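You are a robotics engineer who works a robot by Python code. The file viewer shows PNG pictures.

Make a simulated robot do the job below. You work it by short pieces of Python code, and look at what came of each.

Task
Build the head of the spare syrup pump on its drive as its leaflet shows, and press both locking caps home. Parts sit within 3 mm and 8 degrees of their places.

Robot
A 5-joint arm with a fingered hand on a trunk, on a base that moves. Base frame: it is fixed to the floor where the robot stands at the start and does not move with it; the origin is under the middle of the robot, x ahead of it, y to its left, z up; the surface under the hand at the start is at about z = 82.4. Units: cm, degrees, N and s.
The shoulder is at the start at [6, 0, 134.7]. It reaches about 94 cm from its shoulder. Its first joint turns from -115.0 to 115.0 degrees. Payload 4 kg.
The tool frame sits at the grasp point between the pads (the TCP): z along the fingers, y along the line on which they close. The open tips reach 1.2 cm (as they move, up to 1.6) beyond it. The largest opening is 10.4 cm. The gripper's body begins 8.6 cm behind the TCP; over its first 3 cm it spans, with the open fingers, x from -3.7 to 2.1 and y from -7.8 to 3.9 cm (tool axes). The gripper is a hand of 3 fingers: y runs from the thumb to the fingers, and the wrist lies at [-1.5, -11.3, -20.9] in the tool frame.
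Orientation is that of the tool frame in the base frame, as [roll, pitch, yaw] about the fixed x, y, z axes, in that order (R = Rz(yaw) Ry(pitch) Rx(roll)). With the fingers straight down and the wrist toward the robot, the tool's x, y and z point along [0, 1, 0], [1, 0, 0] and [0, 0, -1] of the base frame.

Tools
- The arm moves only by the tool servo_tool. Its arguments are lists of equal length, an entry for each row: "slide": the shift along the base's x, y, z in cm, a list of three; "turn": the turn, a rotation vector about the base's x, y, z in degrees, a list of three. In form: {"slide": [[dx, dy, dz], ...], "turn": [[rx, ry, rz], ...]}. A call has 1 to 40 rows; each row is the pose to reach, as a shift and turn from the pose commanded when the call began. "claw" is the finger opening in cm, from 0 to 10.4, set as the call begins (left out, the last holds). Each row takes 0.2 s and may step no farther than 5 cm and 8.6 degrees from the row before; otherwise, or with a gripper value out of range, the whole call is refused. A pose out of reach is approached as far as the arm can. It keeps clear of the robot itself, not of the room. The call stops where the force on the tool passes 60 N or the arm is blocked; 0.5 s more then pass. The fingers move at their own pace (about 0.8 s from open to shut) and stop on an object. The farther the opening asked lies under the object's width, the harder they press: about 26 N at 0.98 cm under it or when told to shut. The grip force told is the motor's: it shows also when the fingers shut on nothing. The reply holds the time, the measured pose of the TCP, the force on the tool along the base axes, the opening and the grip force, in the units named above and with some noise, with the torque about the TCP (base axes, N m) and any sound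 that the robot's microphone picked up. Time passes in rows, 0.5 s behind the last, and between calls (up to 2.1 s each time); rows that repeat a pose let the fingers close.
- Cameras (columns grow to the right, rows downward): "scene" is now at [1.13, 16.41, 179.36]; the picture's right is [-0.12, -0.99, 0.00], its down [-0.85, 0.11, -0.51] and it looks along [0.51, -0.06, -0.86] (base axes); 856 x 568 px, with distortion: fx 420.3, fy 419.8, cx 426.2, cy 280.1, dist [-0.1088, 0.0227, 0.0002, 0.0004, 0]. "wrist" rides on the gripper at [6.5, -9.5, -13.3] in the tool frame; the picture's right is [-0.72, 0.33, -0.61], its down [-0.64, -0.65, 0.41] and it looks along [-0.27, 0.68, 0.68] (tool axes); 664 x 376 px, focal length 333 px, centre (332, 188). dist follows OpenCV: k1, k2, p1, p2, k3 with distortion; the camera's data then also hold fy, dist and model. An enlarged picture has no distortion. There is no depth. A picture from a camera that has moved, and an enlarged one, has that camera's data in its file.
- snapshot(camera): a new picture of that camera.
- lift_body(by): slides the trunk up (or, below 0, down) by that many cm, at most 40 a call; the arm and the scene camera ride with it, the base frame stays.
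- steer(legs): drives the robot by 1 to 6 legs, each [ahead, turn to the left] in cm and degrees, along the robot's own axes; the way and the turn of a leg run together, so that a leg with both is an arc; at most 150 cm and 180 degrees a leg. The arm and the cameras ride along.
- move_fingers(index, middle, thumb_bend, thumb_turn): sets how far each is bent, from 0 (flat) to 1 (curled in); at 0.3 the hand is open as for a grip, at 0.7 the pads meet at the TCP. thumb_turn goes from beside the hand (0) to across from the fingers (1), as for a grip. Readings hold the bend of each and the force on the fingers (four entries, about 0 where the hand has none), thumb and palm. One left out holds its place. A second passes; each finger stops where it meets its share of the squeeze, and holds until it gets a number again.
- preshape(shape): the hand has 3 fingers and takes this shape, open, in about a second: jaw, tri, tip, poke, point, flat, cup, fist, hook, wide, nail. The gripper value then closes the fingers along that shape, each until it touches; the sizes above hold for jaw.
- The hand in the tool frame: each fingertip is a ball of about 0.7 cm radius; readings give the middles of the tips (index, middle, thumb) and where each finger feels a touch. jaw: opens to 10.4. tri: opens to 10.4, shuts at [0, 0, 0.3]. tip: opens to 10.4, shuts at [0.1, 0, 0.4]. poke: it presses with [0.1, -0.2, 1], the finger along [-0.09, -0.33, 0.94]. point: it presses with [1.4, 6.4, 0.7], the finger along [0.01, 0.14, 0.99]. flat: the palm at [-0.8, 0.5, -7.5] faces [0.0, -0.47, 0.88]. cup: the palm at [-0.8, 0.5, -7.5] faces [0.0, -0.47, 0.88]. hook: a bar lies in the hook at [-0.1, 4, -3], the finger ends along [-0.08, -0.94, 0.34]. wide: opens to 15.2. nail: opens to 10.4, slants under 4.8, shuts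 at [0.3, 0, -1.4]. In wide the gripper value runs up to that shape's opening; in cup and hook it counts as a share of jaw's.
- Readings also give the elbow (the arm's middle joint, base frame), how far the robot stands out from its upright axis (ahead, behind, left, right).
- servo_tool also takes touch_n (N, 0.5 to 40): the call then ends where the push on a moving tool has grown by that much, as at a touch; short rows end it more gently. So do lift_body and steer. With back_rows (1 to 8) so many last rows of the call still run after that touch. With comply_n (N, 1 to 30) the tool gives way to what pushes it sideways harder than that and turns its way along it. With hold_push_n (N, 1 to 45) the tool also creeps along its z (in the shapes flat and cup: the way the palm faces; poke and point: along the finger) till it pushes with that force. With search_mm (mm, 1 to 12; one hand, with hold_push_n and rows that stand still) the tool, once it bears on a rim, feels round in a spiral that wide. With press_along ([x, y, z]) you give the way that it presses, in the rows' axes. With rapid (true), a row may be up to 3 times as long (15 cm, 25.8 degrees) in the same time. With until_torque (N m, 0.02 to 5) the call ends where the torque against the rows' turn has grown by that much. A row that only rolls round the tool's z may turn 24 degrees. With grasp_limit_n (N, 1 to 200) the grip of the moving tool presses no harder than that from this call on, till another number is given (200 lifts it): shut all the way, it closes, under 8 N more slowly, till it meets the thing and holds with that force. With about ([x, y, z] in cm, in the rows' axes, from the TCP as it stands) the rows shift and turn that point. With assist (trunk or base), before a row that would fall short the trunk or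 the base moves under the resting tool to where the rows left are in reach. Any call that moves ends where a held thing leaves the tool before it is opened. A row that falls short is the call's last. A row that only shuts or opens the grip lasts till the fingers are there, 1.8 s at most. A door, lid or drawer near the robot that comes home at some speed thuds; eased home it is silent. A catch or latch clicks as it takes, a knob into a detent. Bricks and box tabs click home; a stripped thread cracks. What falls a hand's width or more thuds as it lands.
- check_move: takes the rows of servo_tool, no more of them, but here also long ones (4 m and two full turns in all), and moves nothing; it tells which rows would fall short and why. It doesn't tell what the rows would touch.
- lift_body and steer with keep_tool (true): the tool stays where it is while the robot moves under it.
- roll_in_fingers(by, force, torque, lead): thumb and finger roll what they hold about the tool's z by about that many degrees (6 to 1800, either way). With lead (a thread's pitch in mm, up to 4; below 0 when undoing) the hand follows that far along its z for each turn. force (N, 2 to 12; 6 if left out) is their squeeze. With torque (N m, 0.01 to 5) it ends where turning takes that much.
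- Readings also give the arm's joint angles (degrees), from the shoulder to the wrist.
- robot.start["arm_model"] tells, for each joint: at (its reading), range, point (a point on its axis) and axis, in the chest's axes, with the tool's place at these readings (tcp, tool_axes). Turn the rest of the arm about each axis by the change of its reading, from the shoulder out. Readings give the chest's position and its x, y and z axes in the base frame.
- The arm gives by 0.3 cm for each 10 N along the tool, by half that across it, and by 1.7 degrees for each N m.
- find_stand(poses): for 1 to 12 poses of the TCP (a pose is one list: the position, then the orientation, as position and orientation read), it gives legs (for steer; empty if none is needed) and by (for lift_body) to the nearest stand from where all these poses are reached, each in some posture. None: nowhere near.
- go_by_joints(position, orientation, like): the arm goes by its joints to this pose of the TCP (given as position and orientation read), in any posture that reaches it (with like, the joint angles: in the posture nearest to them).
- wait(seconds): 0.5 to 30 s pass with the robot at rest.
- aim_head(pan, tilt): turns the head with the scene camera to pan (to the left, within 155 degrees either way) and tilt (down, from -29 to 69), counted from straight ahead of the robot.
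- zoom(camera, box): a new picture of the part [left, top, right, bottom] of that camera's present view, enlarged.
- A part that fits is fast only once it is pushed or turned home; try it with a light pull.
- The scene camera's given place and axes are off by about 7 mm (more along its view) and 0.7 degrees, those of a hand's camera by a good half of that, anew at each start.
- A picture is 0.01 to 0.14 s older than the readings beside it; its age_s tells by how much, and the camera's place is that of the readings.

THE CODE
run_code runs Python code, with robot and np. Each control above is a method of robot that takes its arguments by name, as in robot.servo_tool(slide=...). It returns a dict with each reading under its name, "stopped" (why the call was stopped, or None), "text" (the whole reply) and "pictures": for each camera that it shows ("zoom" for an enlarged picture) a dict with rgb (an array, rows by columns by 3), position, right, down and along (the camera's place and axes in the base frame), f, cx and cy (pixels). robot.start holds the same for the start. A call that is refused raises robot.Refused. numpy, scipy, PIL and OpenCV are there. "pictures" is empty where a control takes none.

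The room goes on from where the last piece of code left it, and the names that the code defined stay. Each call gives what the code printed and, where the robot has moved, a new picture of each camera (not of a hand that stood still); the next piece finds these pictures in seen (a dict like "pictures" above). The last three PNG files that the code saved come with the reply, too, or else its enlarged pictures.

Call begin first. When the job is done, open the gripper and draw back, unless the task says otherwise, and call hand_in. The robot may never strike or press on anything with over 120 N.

Request:
begin()

```text
The code runs in /workdir/runs/start0.
time: 0.0
position: [45.41, 3.05, 102.16]
orientation: [151.4, -2.3, 90.9]
contact_force: [0.3, -0.1, 0.5]
ft_torque: [0.01, -0.02, 0.01]
gripper_width: 10.36
grasp_force: 0.0
shape: jaw
bend: [0.3, 0.3, 0.3, 0.97]
finger forces: [0.0, 0.1, 0.0, 0.0, 0.0, 0.0]
fingertips: [[0.64, 5.77, 0.29], [-1.11, 5.93, 0.41], [0.04, -5.94, 0.2]]
joint angles: [-1.9, 59.4, 0.0, 145.8, 0.0, -90.8, 2.6]
elbow: [37.23, 0.85, 148.61]
trunk travel left (down, up): [-86.0, 13.0]
robot x, y, heading: [0.2, -0.34, -0.3]
stands out: [51.6, 28.6, 32.6, 32.6]
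chest position: [-0.02, 0.06, 134.65]
chest axes: [[1.0, 0.0, 0.0], [0.0, 1.0, -0.0001], [0.0, 0.0001, 1.0]]
head pan, tilt: [-7.1, 59.2]
at 0 s; pictures: scene, wrist
```

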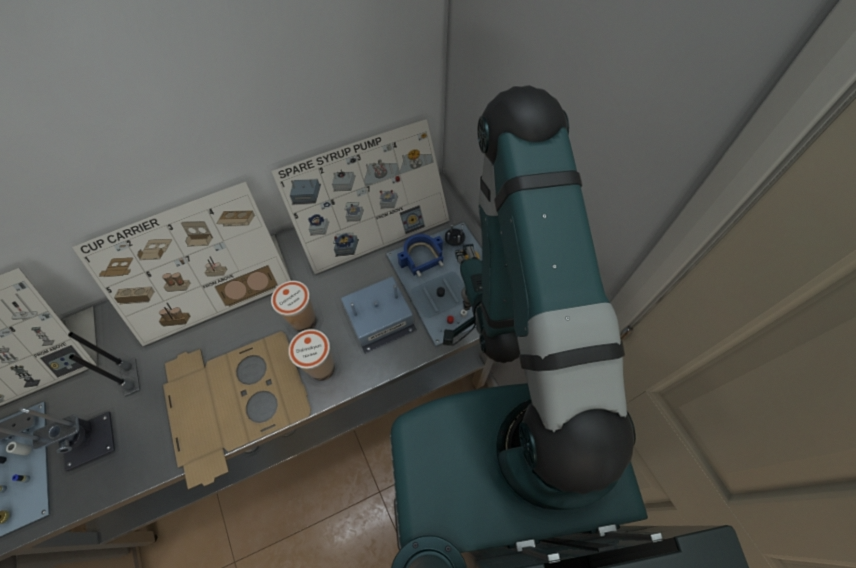

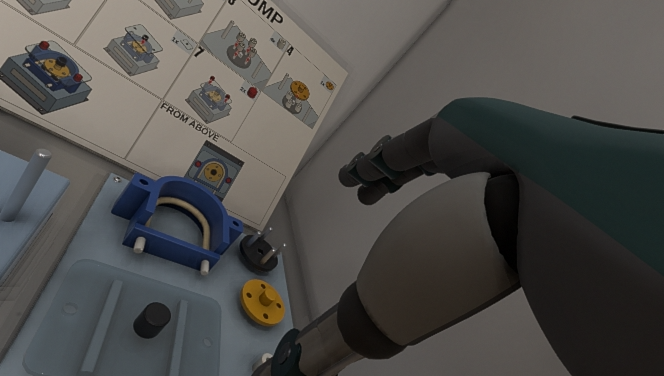

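```python
print(robot.start.keys())
print(robot.start["arm_model"])
from PIL import Image
z=robot.zoom(camera="scene",box=[265,110,465,280]); 
Image.fromarray(z["pictures"]["zoom"]["rgb"]).save("a.png")
z=robot.zoom(camera="scene",box=[330,215,500,360]); 
Image.fromarray(z["pictures"]["zoom"]["rgb"]).save("b.png")
z=robot.zoom(camera="wrist",box=[0,0,360,230]); 
Image.fromarray(z["pictures"]["zoom"]["rgb"]).save("c.png")
print(z["text"]); print({k:v for k,v in z["pictures"]["zoom"].items() if k!='rgb'})
print({k:v for k,v in robot.start["pictures"]["scene"].items() if k!='rgb'})
```

```text
dict_keys(['stopped', 'text', 'time', 'position', 'orientation', 'contact_force', 'ft_torque', 'gripper_width', 'grasp_force', 'shape', 'bend', 'finger forces', 'fingertips', 'joint angles', 'elbow', 'trunk travel left (down, up)', 'robot x, y, heading', 'stands out', 'chest position', 'chest axes', 'head pan, tilt', 'pictures', 'arm_model'])
{'at': [-1.93, 59.43, 0.0, 145.81, 0.0, -90.83, 2.56], 'range': [[-112.0, 112.0], [-18.0, 155.0], [0.0, 0.0], [2.0, 147.0], [0.0, 0.0], [-115.0, 115.0], [-172.0, 172.0]], 'point': [[6.0, -0.01, -9.99], [6.0, -0.01, 0.01], [14.76, 0.28, 5.18], [37.1, 1.03, 14.05], [35.64, 0.99, 2.19], [25.36, 0.64, -19.62], [31.74, 0.86, -22.51]], 'axis': [[0.0, 0.0001, -1.0], [-0.0336, 0.9994, 0.0001], [0.0, 0.0, 0.0], [-0.0336, 0.9994, 0.0001], [0.0, 0.0, 0.0], [-0.0336, 0.9994, 0.0001], [0.9101, 0.0307, -0.4133]], 'slides': [False, False, False, False, False, False, False], 'tcp': [45.3, 2.98, -32.5], 'tool_axes': [[-0.0152, 0.9991, 0.0408], [0.8784, -0.0062, 0.4778], [0.4776, 0.043, -0.8775]]}
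1.63 times; it has an f, cx and cy of its own
{'position': array([ 30.41,   8.99, 109.57]), 'right': array([ 0.0051, -0.7464,  0.6655]), 'down': array([-0.3697, -0.6197, -0.6923]), 'along': array([ 0.9292, -0.2425, -0.279 ]), 'f': 544.2, 'cx': 542.7, 'cy': 307.3, 'age_s': 0.021}
{'position': array([  1.13,  16.41, 179.36]), 'right': array([-1.237e-01, -9.923e-01,  1.000e-04]), 'down': array([-0.8522,  0.1062, -0.5123]), 'along': array([ 0.5084, -0.0635, -0.8588]), 'f': 420.3, 'cx': 426.2, 'cy': 280.1, 'fy': 419.8, 'dist': array([-0.1088,  0.0227,  0.0002,  0.0004,  0.    ]), 'model': 'radial', 'age_s': 0.026}
at 0 s; pictures: a.png, b.png, c.png
```

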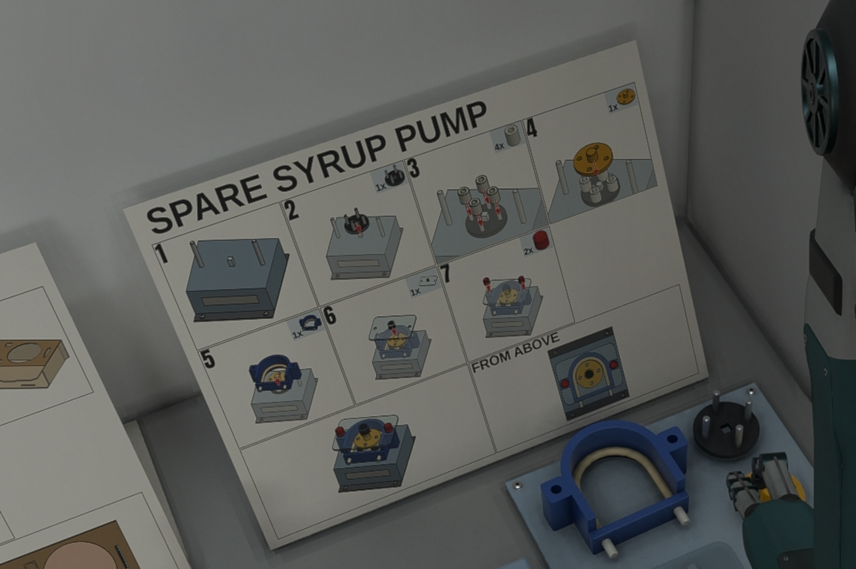

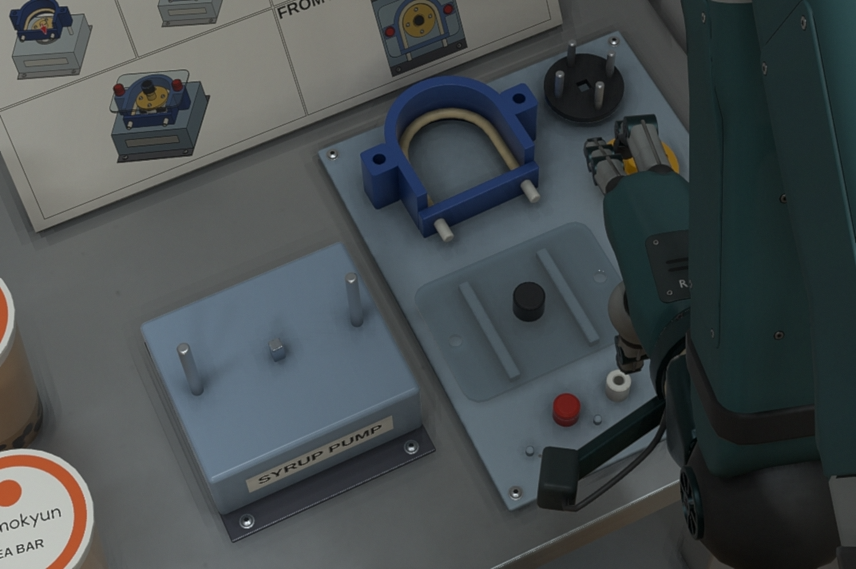

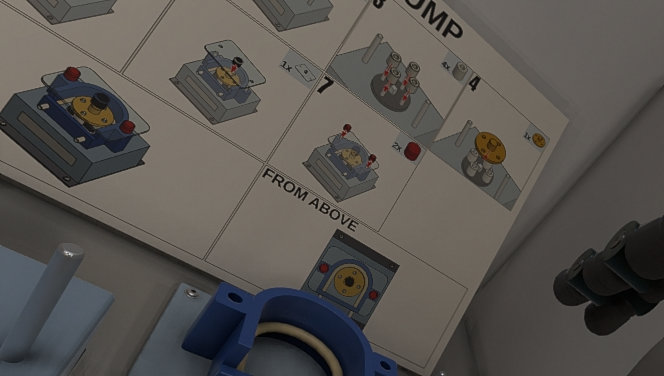

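```python
import cv2
def Z(cam,box,name=None,gain=1.0):
    z=robot.zoom(camera=cam,box=[int(b) for b in box])["pictures"]["zoom"]
    if name:
        im=np.clip(z["rgb"].astype(float)*gain,0,255).astype(np.uint8)
        Image.fromarray(im).save(name)
    return z
Z("scene",[280,150,380,220],"a.png",1.6)
Z("scene",[350,125,450,215],"b.png",1.6)
Z("scene",[300,190,440,265],"c.png",1.6)
```

```text
at 0 s; pictures: a.png, b.png, c.png
```

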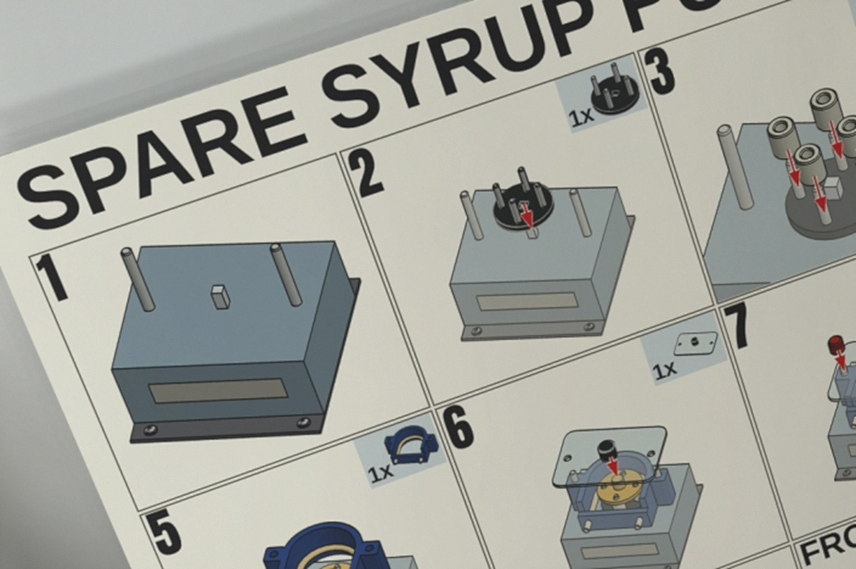

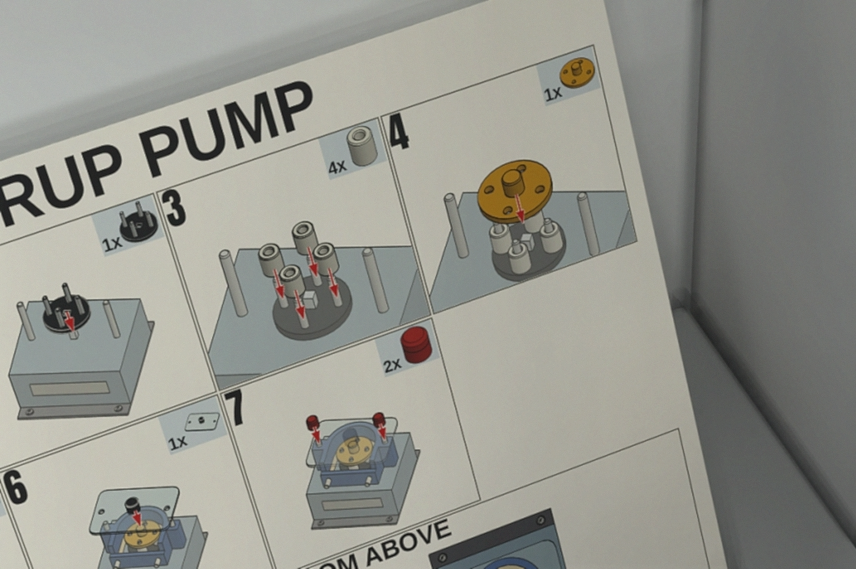

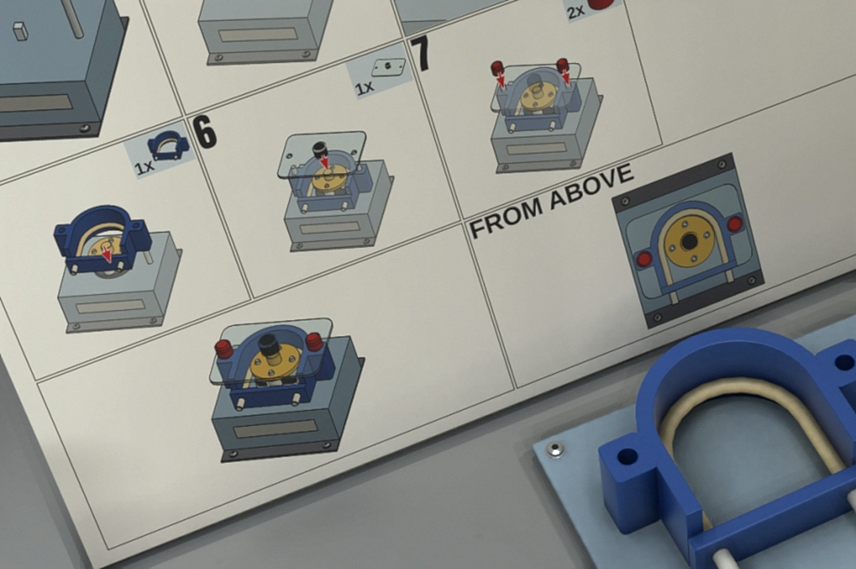

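```python
from scipy.spatial.transform import Rotation as Rot
np.set_printoptions(precision=2,suppress=True,linewidth=160)
def ray(p,uv):
    uv=np.atleast_2d(np.array(uv,float))
    fy=p.get('fy',p['f'])
    if p.get('dist') is not None:
        K=np.array([[p['f'],0,p['cx']],[0,fy,p['cy']],[0,0,1]])
        n=cv2.undistortPointsIter(uv.reshape(-1,1,2),K,np.array(p['dist']),None,None,(3,50,1e-9)).reshape(-1,2)
    else:
        n=np.c_[(uv[:,0]-p['cx'])/p['f'],(uv[:,1]-p['cy'])/fy]
    d=n[:,:1]*p['right']+n[:,1:]*p['down']+p['along']
    return d/np.linalg.norm(d,axis=1,keepdims=True)
def onz(p,uv,z):
    d=ray(p,uv); t=(z-p['position'][2])/d[:,2]
    return np.squeeze(p['position']+d*t[:,None])
def proj(p,X):
    X=np.atleast_2d(X)-p['position']
    x=X@p['right']/(X@p['along']); y=X@p['down']/(X@p['along'])
    if p.get('dist') is not None:
        k1,k2,p1,p2,k3=p['dist']; r2=x*x+y*y; s=1+k1*r2+k2*r2*r2+k3*r2**3
        x,y=x*s+2*p1*x*y+p2*(r2+2*x*x), y*s+p1*(r2+2*y*y)+2*p2*x*y
    return np.squeeze(np.c_[p['cx']+p['f']*x,p['cy']+p.get('fy',p['f'])*y])
def tri(obs):
    A=np.zeros((3,3));b=np.zeros(3)
    for p,uv in obs:
        d=ray(p,uv)[0];M=np.eye(3)-np.outer(d,d);A+=M;b+=M@p['position']
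    X=np.linalg.solve(A,b)
    return X,[np.round(np.linalg.norm(np.cross(X-p['position'],ray(p,uv)[0])),2) for p,uv in obs]
s0=robot.start["pictures"]["scene"]; w0=robot.start["pictures"]["wrist"]
for n,uv in dict(edge1=(0,540),edge2=(310,415),edge3=(470,345),trayFL=(435,345),trayBL=(388,252),trayBR=(463,222),corner=(445,178),cup1=(302,325),cup2=(320,375),drFL=(363,353),drFR=(415,330),leafL=(315,273),leafR=(450,222)).items():
    print(n,onz(s0,uv,82.4))
zb=Z("scene",[330,215,500,360]); 
print(tri([(zb,(352,277)),(w0,(43,153))]))
print(tri([(zb,(333,154)),(w0,(117,179))]))
print(tri([(zb,(529,293)),(w0,(157,313))]))
print(onz(s0,(395,425),30),onz(s0,(640,520),30), onz(s0,(620,340),0),onz(s0,(485,385),0))
```

```text
edge1 [  5.08 108.62  82.4 ]
edge2 [26.06 40.13 82.4 ]
edge3 [38.67  0.83 82.4 ]
trayFL [39.75  9.4  82.4 ]
trayBL [68.96 18.73 82.4 ]
trayBR [76.94 -3.95 82.4 ]
corner [95.2  -1.33 82.4 ]
cup1 [49.2  42.34 82.4 ]
cup2 [35.4  37.75 82.4 ]
drFL [39.81 27.16 82.4 ]
drFR [44.38 13.84 82.4 ]
leafL [64.54 39.15 82.4 ]
leafR [77.4  -0.15 82.4 ]
(array([50.43, 18.02, 93.93]), [np.float64(0.75), np.float64(0.75)])
(array([67.75, 18.63, 82.41]), [np.float64(0.6), np.float64(0.6)])
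(array([55.78,  5.98, 81.01]), [np.float64(0.35), np.float64(0.35)])
[32.72 23.37 30.  ] [ -8.75 -52.03  30.  ] [ 63.61 -82.92   0.  ] [ 51.26 -15.68   0.  ]
at 0 s; pictures: 008_zoom.png
```

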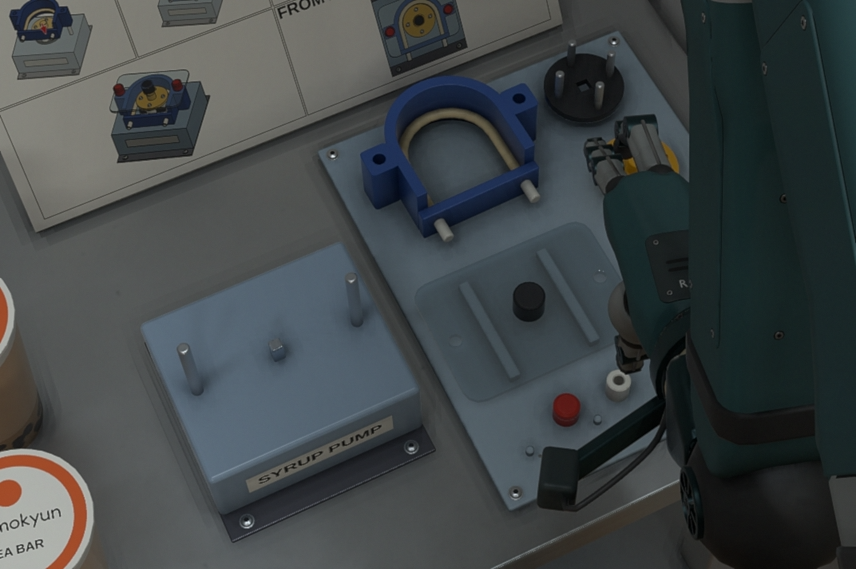

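```python
ims=[]
views={}
for pan,tilt in [(-70,55),(60,55),(150,55),(-140,55)]:
    r=robot.aim_head(pan=pan,tilt=tilt)
    p=r["pictures"].get("scene") or robot.snapshot(camera="scene")["pictures"]["scene"]
    views[(pan,tilt)]=p
    ims.append(p["rgb"])
    print(pan,p['position'])
Image.fromarray(np.vstack([np.hstack(ims[:2]),np.hstack(ims[2:])])).save("a.png")
r=robot.aim_head(pan=0,tilt=60)
```

```text
-70 [ -3.37  10.08 179.91]
60 [ -2.15  23.95 179.91]
150 [-12.65  21.13 179.91]
-140 [-11.88  12.35 179.91]
at 13 s; pictures: scene, wrist, a.png
```

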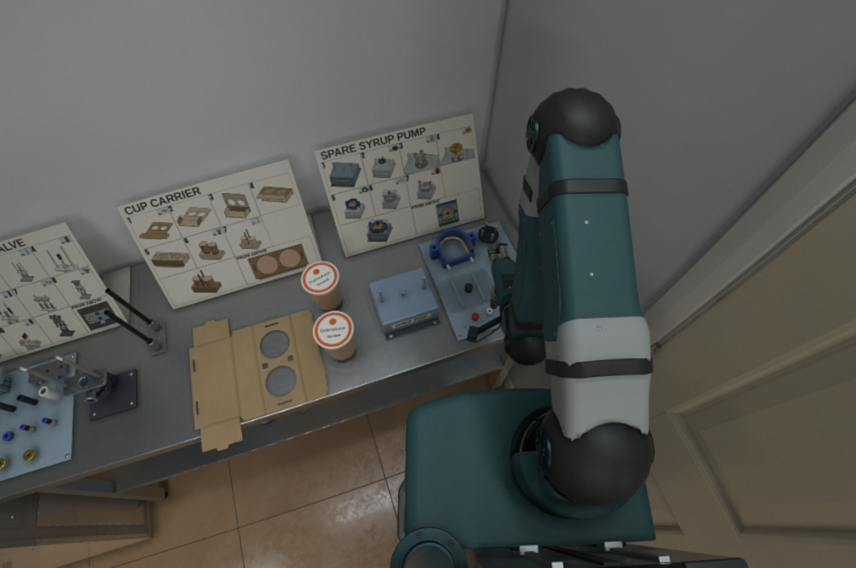

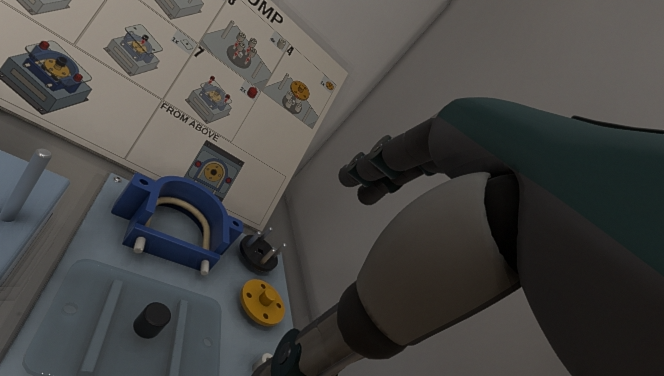

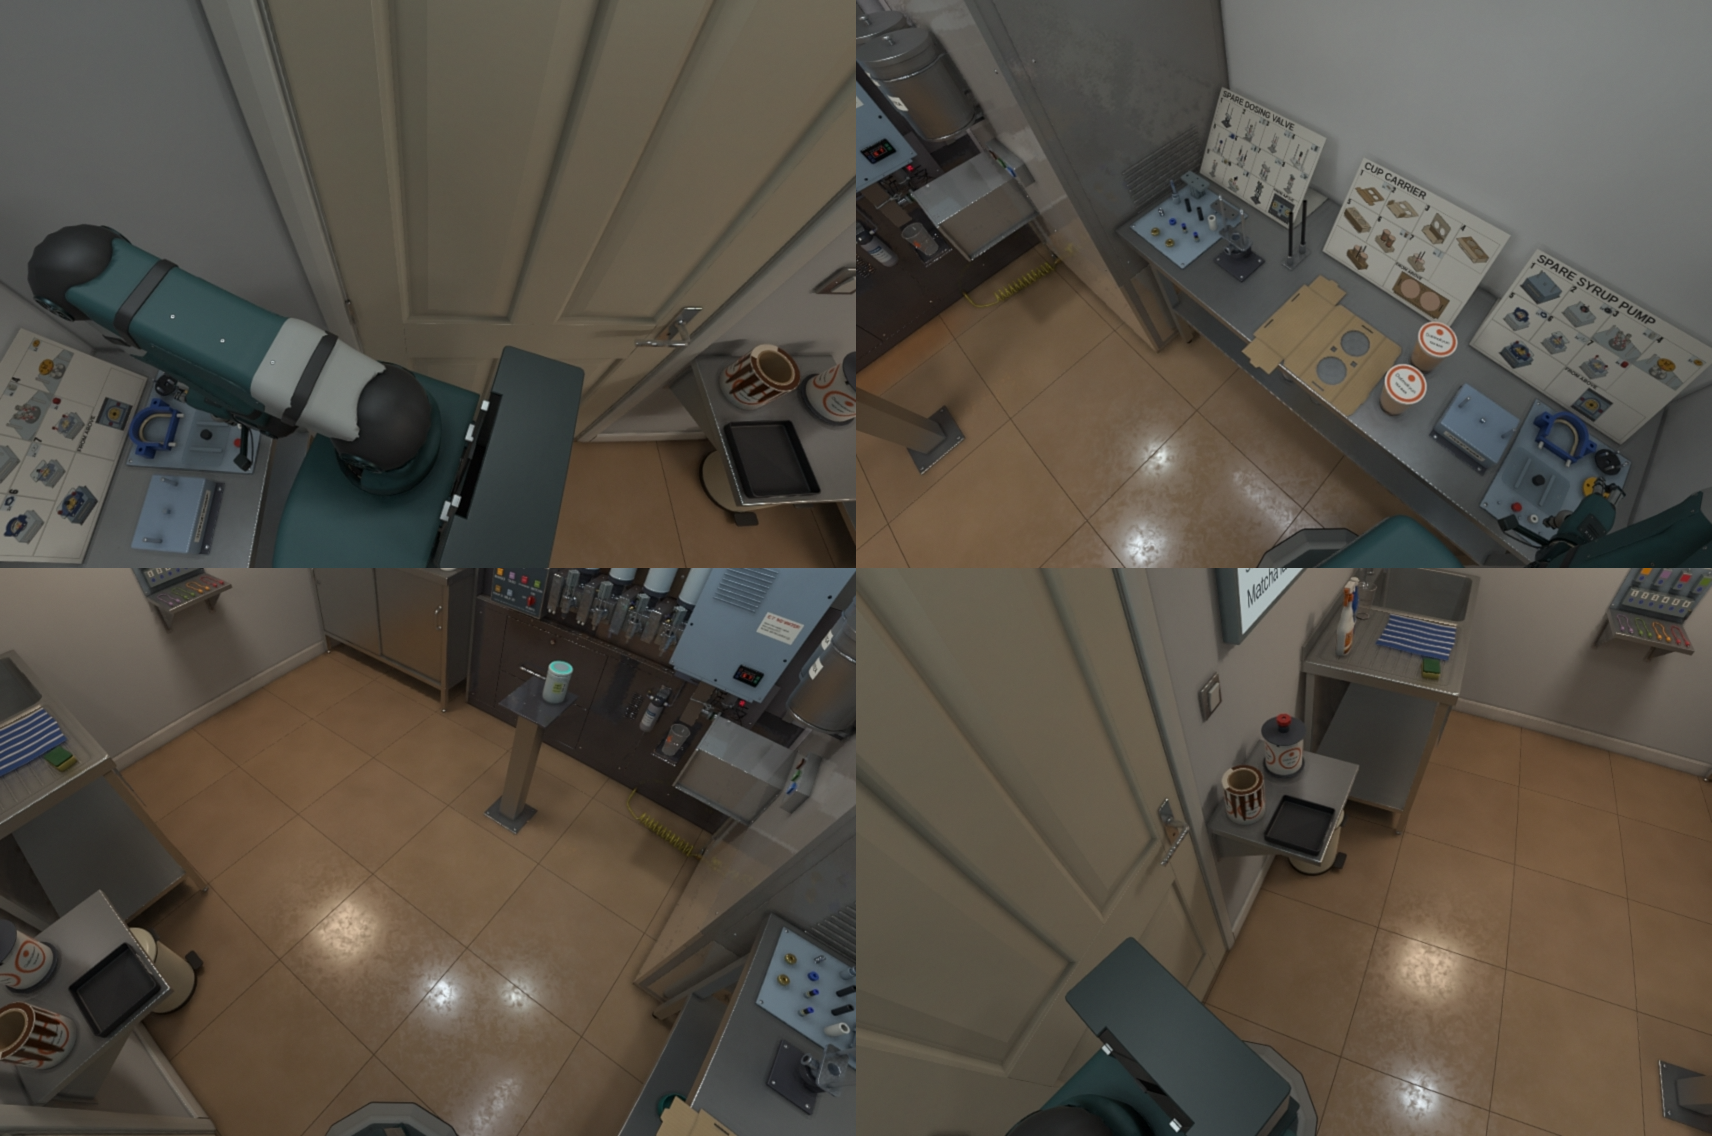

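```python
v=views[(-140,55)]
print(onz(v,[(375,380),(415,297),(350,430)],0))
v=views[(-70,55)]
print(onz(v,[(580,441),(700,437)],0))
v=views[(60,55)]
print(onz(v,[(300,348),(330,342)],0), onz(v,[(262,228),(400,355),(620,520)],82.4))
s=seen['scene']
print(onz(s,[(481,187),(500,210),(520,232)],82.4))
print(onz(s,[(0,480),(200,440),(470,350),(500,341)],82.4))
am=robot.start['arm_model']
JI=[0,1,3,5,6]
def fk_chest(q):
    T=np.eye(4)
    for i in range(7):
        a=np.array(am['axis'][i]); 
        if np.linalg.norm(a)<.5: continue
        a=a/np.linalg.norm(a); p=np.array(am['point'][i])
        Rm=Rot.from_rotvec(a*np.radians(q[i]-am['at'][i])).as_matrix()
        M=np.eye(4);M[:3,:3]=Rm;M[:3,3]=p-Rm@p
        T=T@M
    T0=np.eye(4);T0[:3,:3]=np.array(am['tool_axes']).T;T0[:3,3]=am['tcp']
    return T@T0
T=fk_chest(am['at']);print(T)
def RM(o): return Rot.from_euler('xyz',o,degrees=True).as_matrix()
print(RM(robot.start['orientation']))
ax=T[:3,:3].T@np.array(am['axis'][6]);print('roll axis in tool',ax, 'pt',T[:3,:3].T@(np.array(am['point'][6])-T[:3,3]),'wrist',T[:3,:3].T@(np.array(am['point'][5])-T[:3,3]))
```

```text
[[-51.45 -51.15   0.  ]
 [-96.79 -66.55   0.  ]
 [-28.2  -43.64   0.  ]]
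[[ -49.61  -52.59    0.  ]
 [-100.55  -70.78    0.  ]]
[[-10.68 128.95   0.  ]
 [  3.11 124.79   0.  ]] [[ -2.89 126.59  82.4 ]
 [ 14.73  66.38  82.4 ]
 [ 36.46   9.12  82.4 ]]
[[89.93  0.33 82.4 ]
 [80.85 -4.69 82.4 ]
 [72.78 -9.71 82.4 ]]
[[  3.93 115.29  82.4 ]
 [ 15.02  68.6   82.4 ]
 [ 37.19   6.57  82.4 ]
 [ 39.49  -0.97  82.4 ]]
[[ -0.02   0.88   0.48  45.3 ]
 [  1.    -0.01   0.04   2.98]
 [  0.04   0.48  -0.88 -32.5 ]
 [  0.     0.     0.     1.  ]]
[[-0.02  0.88  0.48]
 [ 1.   -0.01  0.04]
 [ 0.04  0.48 -0.88]]
roll axis in tool [-0.   0.6  0.8] pt [ -1.5   -7.12 -15.33] wrist [ -1.51 -11.35 -20.93]
at 13 s; pictures: none, as the robot has not moved
```

```python
from scipy.spatial.transform import Slerp
from scipy.optimize import least_squares, brentq
import pickle
RD=np.array([[0,1,0],[1,0,0],[0,0,-1.]])
WR=np.array([-1.51,-11.35,-20.93]); RA=np.array([0,0.6025,0.7981])
def Rz(a): return Rot.from_euler('z',a,degrees=True).as_matrix()
def Rx(a): return Rot.from_euler('x',a,degrees=True).as_matrix()
def Ry(a): return Rot.from_euler('y',a,degrees=True).as_matrix()
LOG=[]
class S: pass
st=S()
def upd(r):
    st.r=r; st.P=np.array(r['position']); st.R=RM(r['orientation'])
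    st.C=np.array(r['chest position']); st.CA=np.array(r['chest axes']).T
    st.sh=st.C+st.CA@np.array([6.,0,0])
    return r
def brief(r):
    print('t',r['time'],'P',r['position'],'O',r['orientation'],'F',r['contact_force'],'T',r['ft_torque'],'w',r['gripper_width'],'g',r['grasp_force'],'stop',r['stopped'])
def feas(P,L,sh=None):
    """L: tool orientation in the arm-plane frame (roll axis in the xz plane). returns R, azimuth"""
    sh=st.sh if sh is None else sh
    w=L@WR; d=np.array(P)[:2]-sh[:2]
    psi=np.degrees(np.arctan2(d[1],d[0])+np.arcsin(w[1]/np.linalg.norm(d)))
    return Rz(psi)@L,psi
def Lof(pitch=0,roll=0):
    """pitch: lean of the fingers forward from straight down; roll: wrist roll"""
    return Ry(-pitch)@RD@Rot.from_rotvec(RA*np.radians(roll)).as_matrix()
def curL():
    a=st.R@RA; W=st.P+st.R@WR
    psi=np.degrees(np.arctan2(*(W-st.sh)[1::-1]))
    return Rz(-psi)@st.R,psi
r=upd(robot.wait(seconds=0.5)); print(r['text'])
st.cP=st.P.copy(); st.cR=st.R.copy(); st.L=curL()[0]
print(st.L, Lof(28.6,2.56))
def rows_to(P,L,step=3.0,astep=6.0,hold=0,n=None):
    P=np.array(P,float); P0=st.cP; L0=st.L
    ang=np.degrees(Rot.from_matrix(feas(P,L)[0]@st.cR.T).magnitude())
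    if n is None: n=int(max(1,np.ceil(np.linalg.norm(P-P0)/step),np.ceil(ang/astep)))
    sl=Slerp([0,1],Rot.from_matrix([L0,L]))
    S_,T_=[],[]
    for i in range(1,n+1):
        p=P0+(P-P0)*i/n; l=sl(i/n).as_matrix()
        a=l@RA
        if np.hypot(a[0],a[1])>0.15:
            e=np.degrees(np.arctan(a[1]/a[0])); l=Rz(-e)@l
        R,_=feas(p,l)
        S_.append((p-P0).tolist()); T_.append(np.degrees(Rot.from_matrix(R@st.cR.T).as_rotvec()).tolist())
    for i in range(hold): S_.append(S_[-1]);T_.append(T_[-1])
    return S_,T_,R
def go(P,L=None,step=3.0,astep=6.0,hold=0,n=None,quiet=False,**kw):
    L=st.L if L is None else L
    S_,T_,R=rows_to(P,L,step,astep,hold,n)
    r=upd(robot.servo_tool(slide=S_,turn=T_,**kw))
    if r['stopped'] or 'hold_push_n' in kw or 'comply_n' in kw:
        st.cP=st.P.copy(); st.cR=st.R.copy()
    else:
        st.cP=np.array(P,float); st.cR=R
    st.L=L
    if not quiet:
        brief(r); print('   err',st.P-np.array(P),np.degrees(Rot.from_matrix(st.R@R.T).as_rotvec()))
    return r
S_,T_,R=rows_to([47,20,108],Lof(0,0))
print(robot.check_move(slide=S_,turn=T_)['text'])
```

```text
time: 13.8
position: [45.41, 3.05, 102.15]
orientation: [151.4, -2.3, 90.9]
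contact_force: [-0.2, 0.0, -0.2]
mean force: [-0.03, 0.14, 0.27]
ft_torque: [-0.02, -0.01, -0.01]
gripper_width: 10.36
grasp_force: 0.0
shape: jaw
bend: [0.3, 0.3, 0.3, 0.97]
finger forces: [0.0, 0.0, 0.1, 0.1, 0.0, 0.1]
fingertips: [[0.64, 5.77, 0.29], [-1.11, 5.93, 0.41], [0.04, -5.94, 0.2]]
joint angles: [-1.9, 59.4, 0.0, 145.8, 0.0, -90.8, 2.6]
elbow: [37.23, 0.85, 148.61]
trunk travel left (down, up): [-86.0, 13.0]
robot x, y, heading: [0.2, -0.34, -0.3]
stands out: [51.6, 28.6, 32.6, 32.6]
chest position: [-0.02, 0.06, 134.65]
chest axes: [[1.0, 0.0, 0.0], [0.0, 1.0, -0.0001], [0.0, 0.0001, 1.0]]
head pan, tilt: [-0.1, 60.0]
[[ 0.02  0.88  0.48]
 [ 1.   -0.03  0.03]
 [ 0.04  0.48 -0.88]] [[ 0.02  0.88  0.48]
 [ 1.   -0.04  0.03]
 [ 0.04  0.48 -0.88]]
every row is in reach
fingertips at the last pose, as now bent (base frame): [[52.0, 22.8, 107.7], [52.7, 21.3, 107.6], [41.5, 17.5, 107.8]]
at 14 s; pictures: scene, wrist
```

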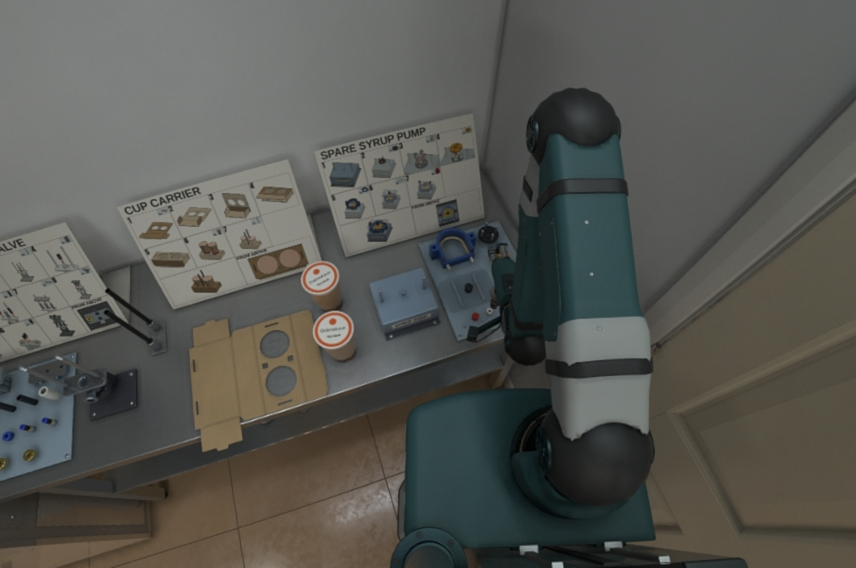

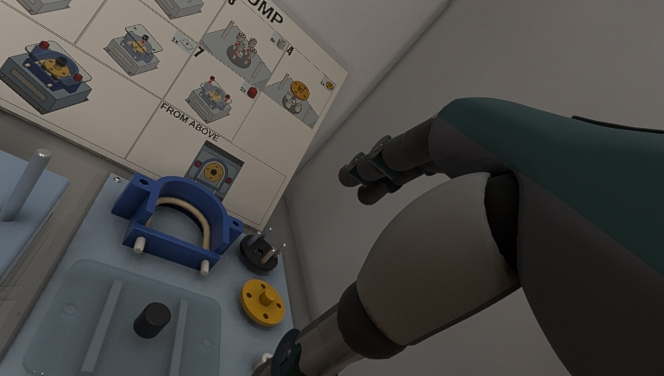

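```python
PICS=[]
def keep(r,tag=''):
    for k,p in r['pictures'].items():
        p['cam']=k;p['P']=np.array(r['position']) if 'position' in r else st.P.copy();p['R']=st.R.copy();p['tag']=tag
        PICS.append(p)
r=go([47,20,108],Lof(0,0)); print(r['text']); keep(r,'a')
Image.fromarray(r['pictures']['wrist']['rgb']).save('a.png')
r=go([30,45,114],Lof(0,0)); keep(r,'b')
zt=Z('scene',[410,205,560,355],'b.png',1.5)
```

```text
t 15.9 P [47.07, 19.99, 108.05] O [-180.0, 0.0, 114.1] F [-0.8, 0.6, 0.2] T [-0.02, 0.01, -0.03] w 10.36 g 0.0 stop None
   err [ 0.07 -0.01  0.05] [-0.    0.    0.07]
time: 15.9
position: [47.07, 19.99, 108.05]
orientation: [-180.0, 0.0, 114.1]
contact_force: [-0.8, 0.6, 0.2]
ft_torque: [-0.02, 0.01, -0.03]
gripper_width: 10.36
grasp_force: 0.0
shape: jaw
bend: [0.3, 0.3, 0.3, 0.97]
finger forces: [0.1, 0.0, 0.0, 0.0, 0.0, 0.0]
fingertips: [[0.64, 5.77, 0.29], [-1.11, 5.93, 0.41], [0.04, -5.94, 0.2]]
joint angles: [-24.1, 30.8, 0.0, 132.7, 0.0, -20.5, 0.1]
elbow: [24.74, 8.36, 161.84]
joints allow a turn about the tool's z of: [0.0, 0.0]
trunk travel left (down, up): [-86.0, 13.0]
robot x, y, heading: [0.2, -0.34, -0.3]
stands out: [54.7, 28.6, 32.6, 32.6]
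chest position: [-0.02, 0.06, 134.65]
chest axes: [[1.0, 0.0, 0.0], [0.0, 1.0, 0.0], [0.0, 0.0, 1.0]]
head pan, tilt: [-0.1, 60.0]
Traceback (most recent call last):
  File "code7", line 7, in <module>
    Image.fromarray(r['pictures']['wrist']['rgb']).save('a.png')
                    ~~~~~~~~~~~~~^^^^^^^^^
KeyError: 'wrist'
at 16 s; pictures: scene, wrist
```

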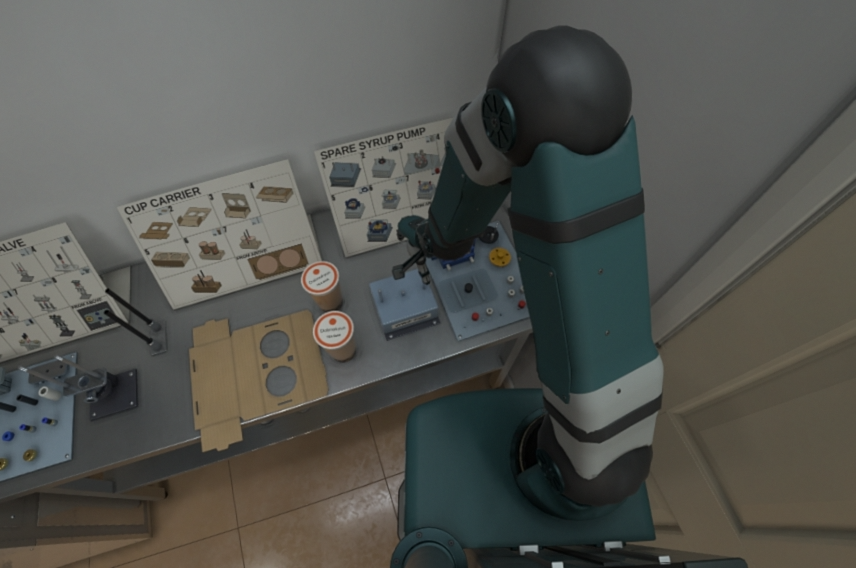

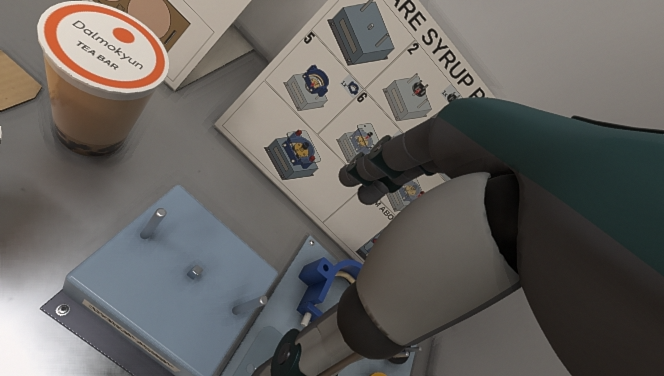

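```python
def snap(cam,tag='',name=None,gain=1.0):
    p=robot.snapshot(camera=cam)['pictures'][cam]
    p['cam']=cam;p['P']=st.P.copy();p['R']=st.R.copy();p['tag']=tag;PICS.append(p)
    if name: Image.fromarray(np.clip(p['rgb']*float(gain),0,255).astype(np.uint8)).save(name)
    return p
def Z(cam,box,name=None,gain=1.0,tag=''):
    p=robot.zoom(camera=cam,box=[int(round(b)) for b in box])["pictures"]["zoom"]
    p['cam']=cam;p['P']=st.P.copy();p['R']=st.R.copy();p['tag']=tag;PICS.append(p)
    if name: Image.fromarray(np.clip(p['rgb']*float(gain),0,255).astype(np.uint8)).save(name)
    return p
w1=snap('wrist'); 
print(st.R.T@(w1['position']-st.P), st.R.T@w1['right'],st.R.T@w1['down'],st.R.T@w1['along'])
zd1=Z('wrist',[110,190,290,330],'a.png',1.3)
r=go([22,52,112],Lof(0,0))
zt=Z('scene',[400,210,590,350],'b.png',1.5)
```

```text
[  6.35  -9.5  -13.36] [-0.72  0.33 -0.61] [-0.64 -0.65  0.4 ] [-0.27  0.68  0.68]
t 19.2 P [21.78, 51.84, 112.23] O [-179.8, -0.2, 161.3] F [-0.4, -0.2, 0.5] T [0.03, -0.01, -0.02] w 10.36 g 0.0 stop None
   err [-0.22 -0.16  0.23] [-0.13  0.25  0.03]
at 19 s; pictures: scene, wrist, a.png, b.png
```

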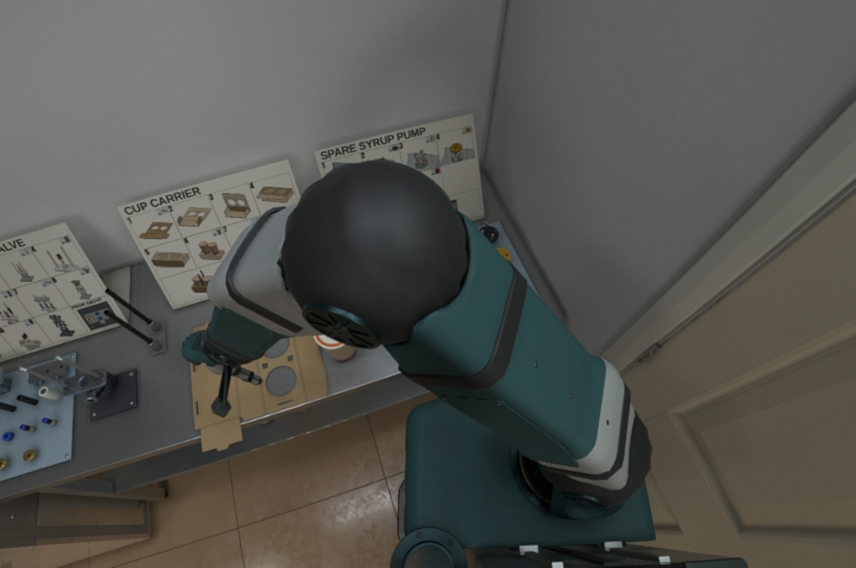

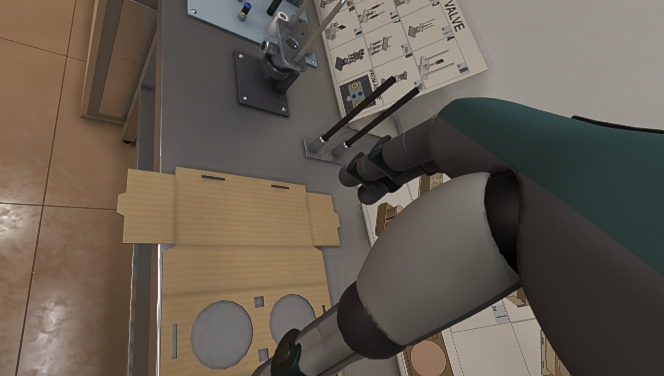

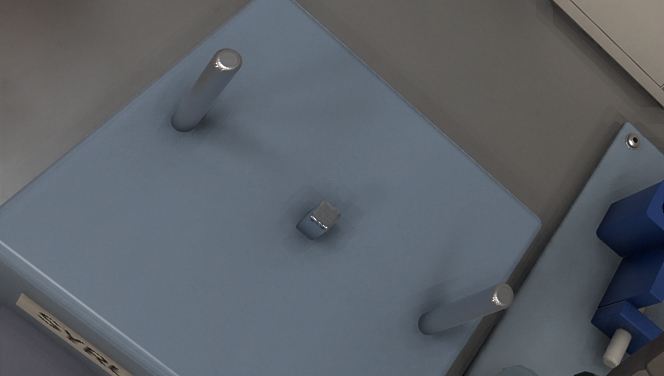

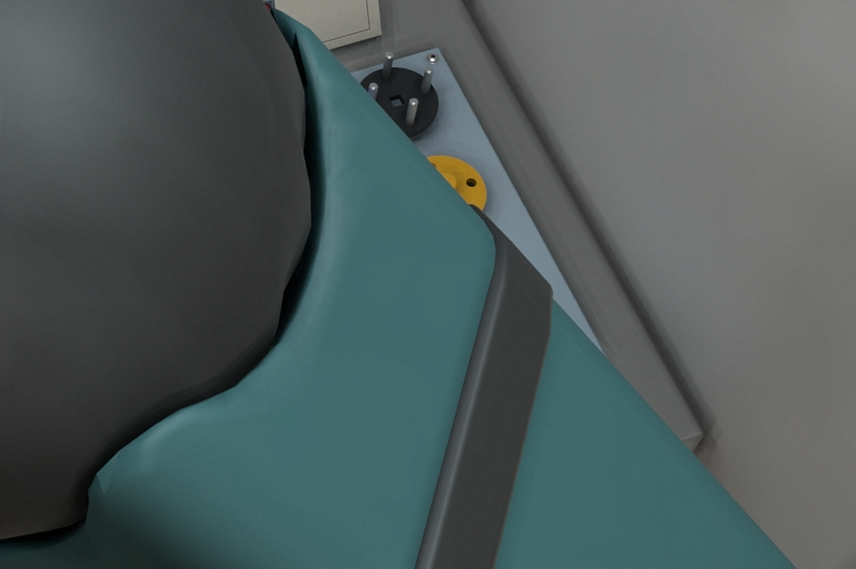

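```python
for az,d,z in [(90,52,92),(105,52,92),(105,52,108),(90,67,85),(75,68,85),(90,42,85),(90,42,100)]:
    P=st.sh+d*np.array([np.cos(np.radians(az)),np.sin(np.radians(az)),0]);P[2]=z
    S_,T_,R=rows_to(P,Lof(0,0))
    print(az,d,z,robot.check_move(slide=S_,turn=T_)['text'].split('\n')[0])
v=views[(60,55)]
for h in (15,25,35):
    X=onz(v,[(405,566),(415,550),(445,532),(490,528)],h);print(h,np.hypot(X[:,0],X[:,1]),np.degrees(np.arctan2(X[:,1],X[:,0])))
v=views[(150,55)]
for h in (15,25,35):
    X=onz(v,[(328,562),(362,535),(410,533),(450,555)],h);print(h,np.hypot(X[:,0],X[:,1]),np.degrees(np.arctan2(X[:,1],X[:,0])))
ims=[]
for pan in (100,-120):
    upd(robot.aim_head(pan=pan,tilt=69)); p=snap('scene'); ims.append(p['rgb']); views[(pan,69)]=p
Image.fromarray(np.hstack(ims)).save('a.png')
```

```text
90 52 92 every row is in reach
105 52 92 every row is in reach
105 52 108 every row is in reach
90 67 85 every row is in reach
75 68 85 every row is in reach
90 42 85 every row is in reach
90 42 100 every row is in reach
15 [27.58 28.84 29.35 30.7 ] [109.52  97.79  74.46  44.12]
25 [27.32 28.55 28.94 29.77] [108.76  97.65  75.48  46.3 ]
35 [27.07 28.26 28.54 28.9 ] [107.99  97.51  76.53  48.62]
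15 [29.56 30.93 30.67 30.6 ] [-163.95  169.46  138.11  109.17]
25 [28.19 30.07 30.24 30.21] [-166.88  167.33  137.27  109.74]
35 [26.9  29.24 29.81 29.82] [-170.11  165.07  136.41  110.34]
at 25 s; pictures: scene, wrist, a.png
```

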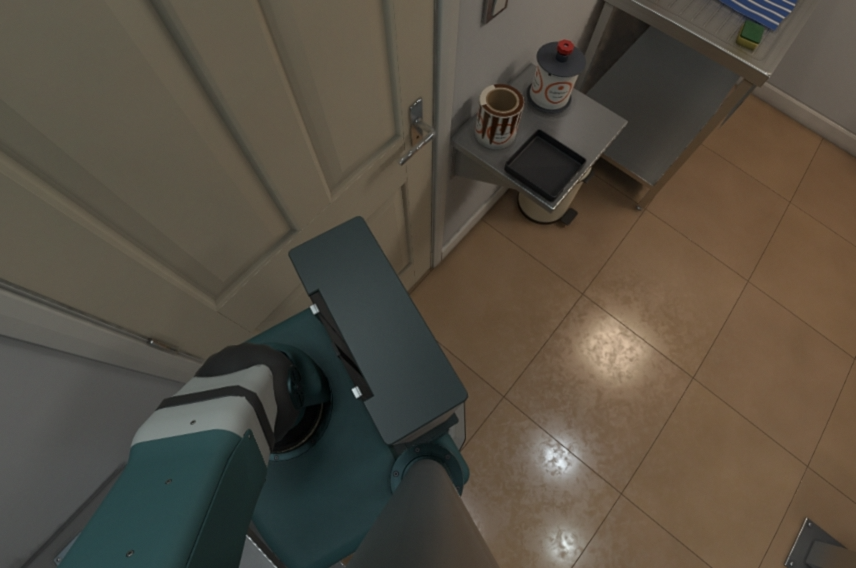

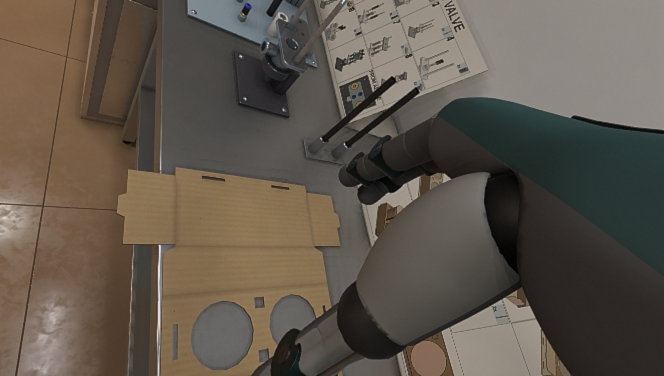

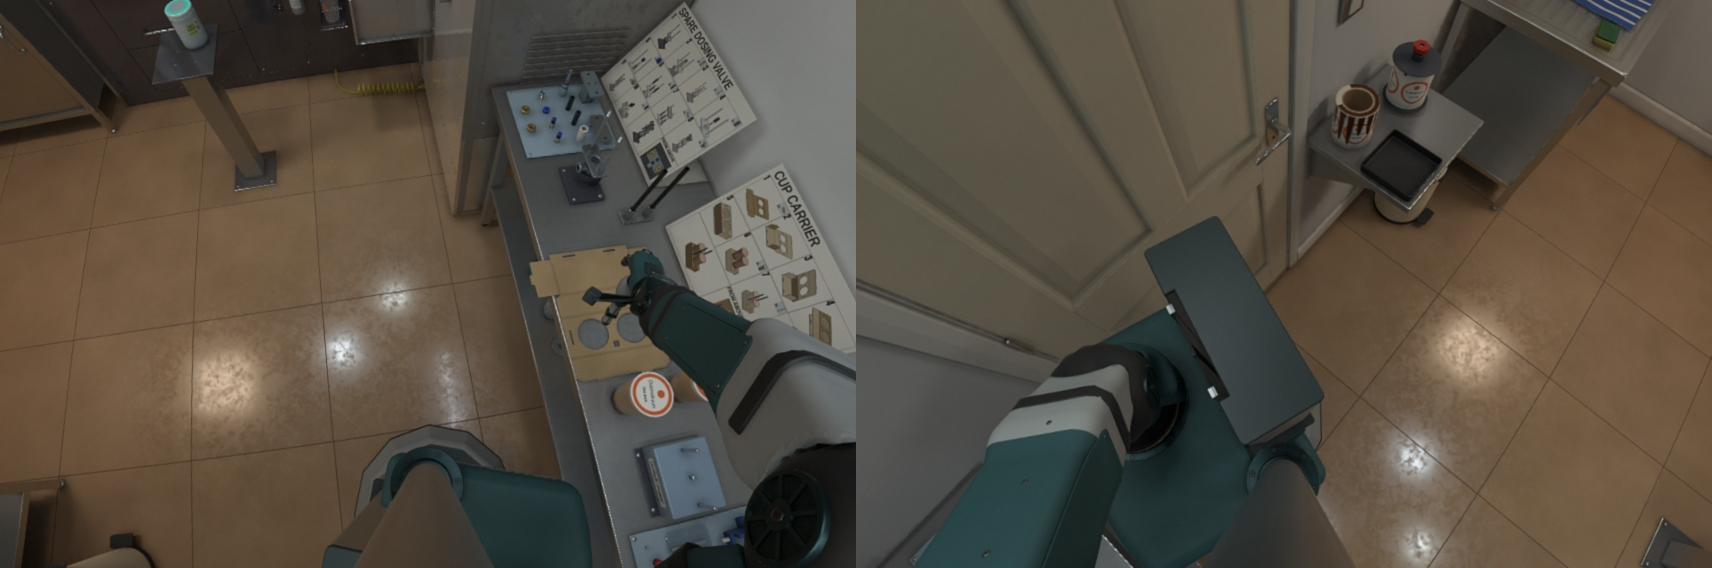

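```python
AL=17.7
def uv(X):
    X=np.array(X,float); return X@Rz(AL) if X.shape[-1]==3 else X@Rz(AL)[:2,:2]
def xy(U):
    U=np.array(U,float); return U@Rz(AL).T
def sync():
    st.cP=st.P.copy(); st.cR=st.R.copy()
def base():
    print('base uv',uv(st.C),'head',round(np.degrees(np.arctan2(st.CA[1,0],st.CA[0,0]))-AL,2),'TCP uv',uv(st.P),'az',round(curL()[1]-AL,2),st.r['robot x, y, heading'],st.r['stands out'])
def steer(legs,**kw):
    r=upd(robot.steer(legs=legs,**kw)); sync(); brief(r); base(); return r
upd(robot.aim_head(pan=60,tilt=60))
go([22,50,116],Lof(0,0))
steer([[-15,0]])
steer([[0,60],[19.5,0]])
```

```text
t 28.7 P [21.73, 49.95, 116.13] O [179.8, -0.1, 160.8] F [0.3, -0.3, 0.8] T [0.01, 0.0, 0.01] w 10.36 g 0.0 stop None
   err [-0.27 -0.05  0.13] [0.22 0.03 0.24]
t 30.3 P [6.62, 50.08, 116.05] O [-179.9, 0.1, 160.8] F [-0.1, 0.3, 0.2] T [0.03, -0.04, -0.01] w 10.36 g 0.1 stop None
base uv [-14.33   4.56 134.69] head -17.57 TCP uv [ 21.53  45.7  116.05] az 53.39 [-15.04, 0.15, 0.2] [28.6, 28.6, 57.1, 32.6]
t 34.6 P [-38.21, 60.1, 116.13] O [-179.9, 0.0, -139.1] F [-1.0, -0.3, -0.4] T [0.02, 0.0, -0.01] w 10.36 g 0.0 stop None
base uv [ -0.28  17.39 134.65] head 42.5 TCP uv [-18.13  68.87 116.13] az 113.59 [-5.7, 16.25, 60.4] [28.6, 28.6, 57.1, 32.6]
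at 35 s; pictures: scene, wrist
```

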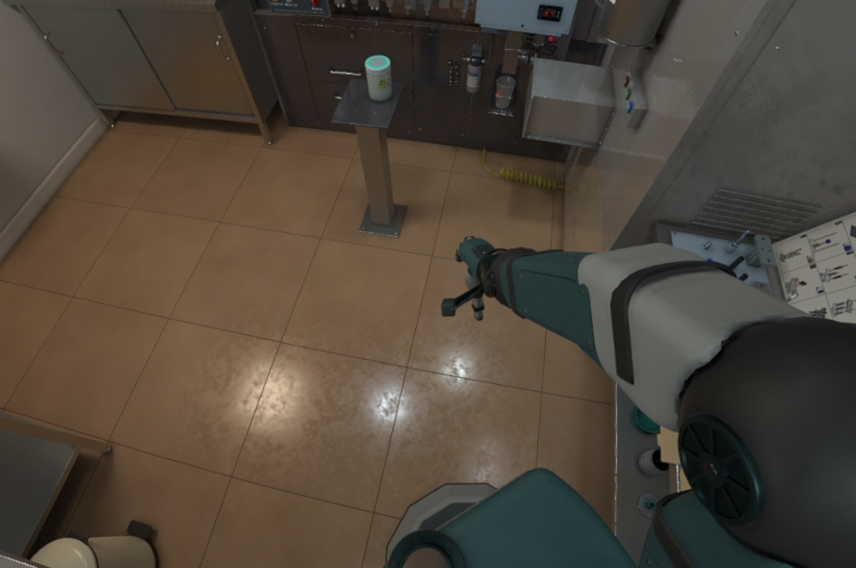

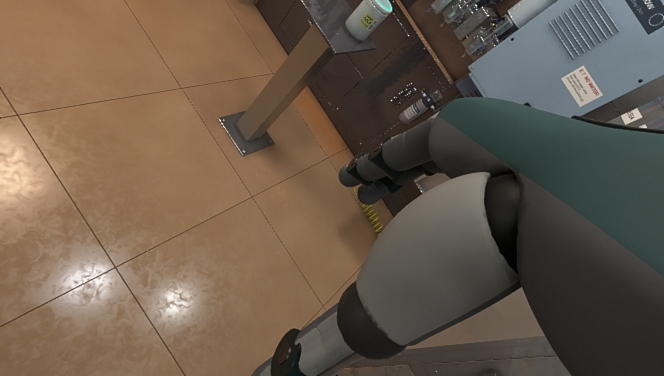

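```python
steer([[1.5,0],[0,-132.5]])
upd(robot.aim_head(pan=75,tilt=66))
```

```text
t 40.7 P [49.57, 12.92, 116.07] O [-180.0, -0.2, 89.1] F [-0.1, -0.6, 0.2] T [0.0, -0.01, 0.0] w 10.36 g 0.0 stop None
base uv [  0.97  18.4  134.73] head -89.3 TCP uv [ 51.15  -2.76 116.07] az -18.55 [-4.89, 17.86, -71.9] [28.6, 28.6, 57.1, 32.6]
at 42 s; pictures: scene, wrist
```

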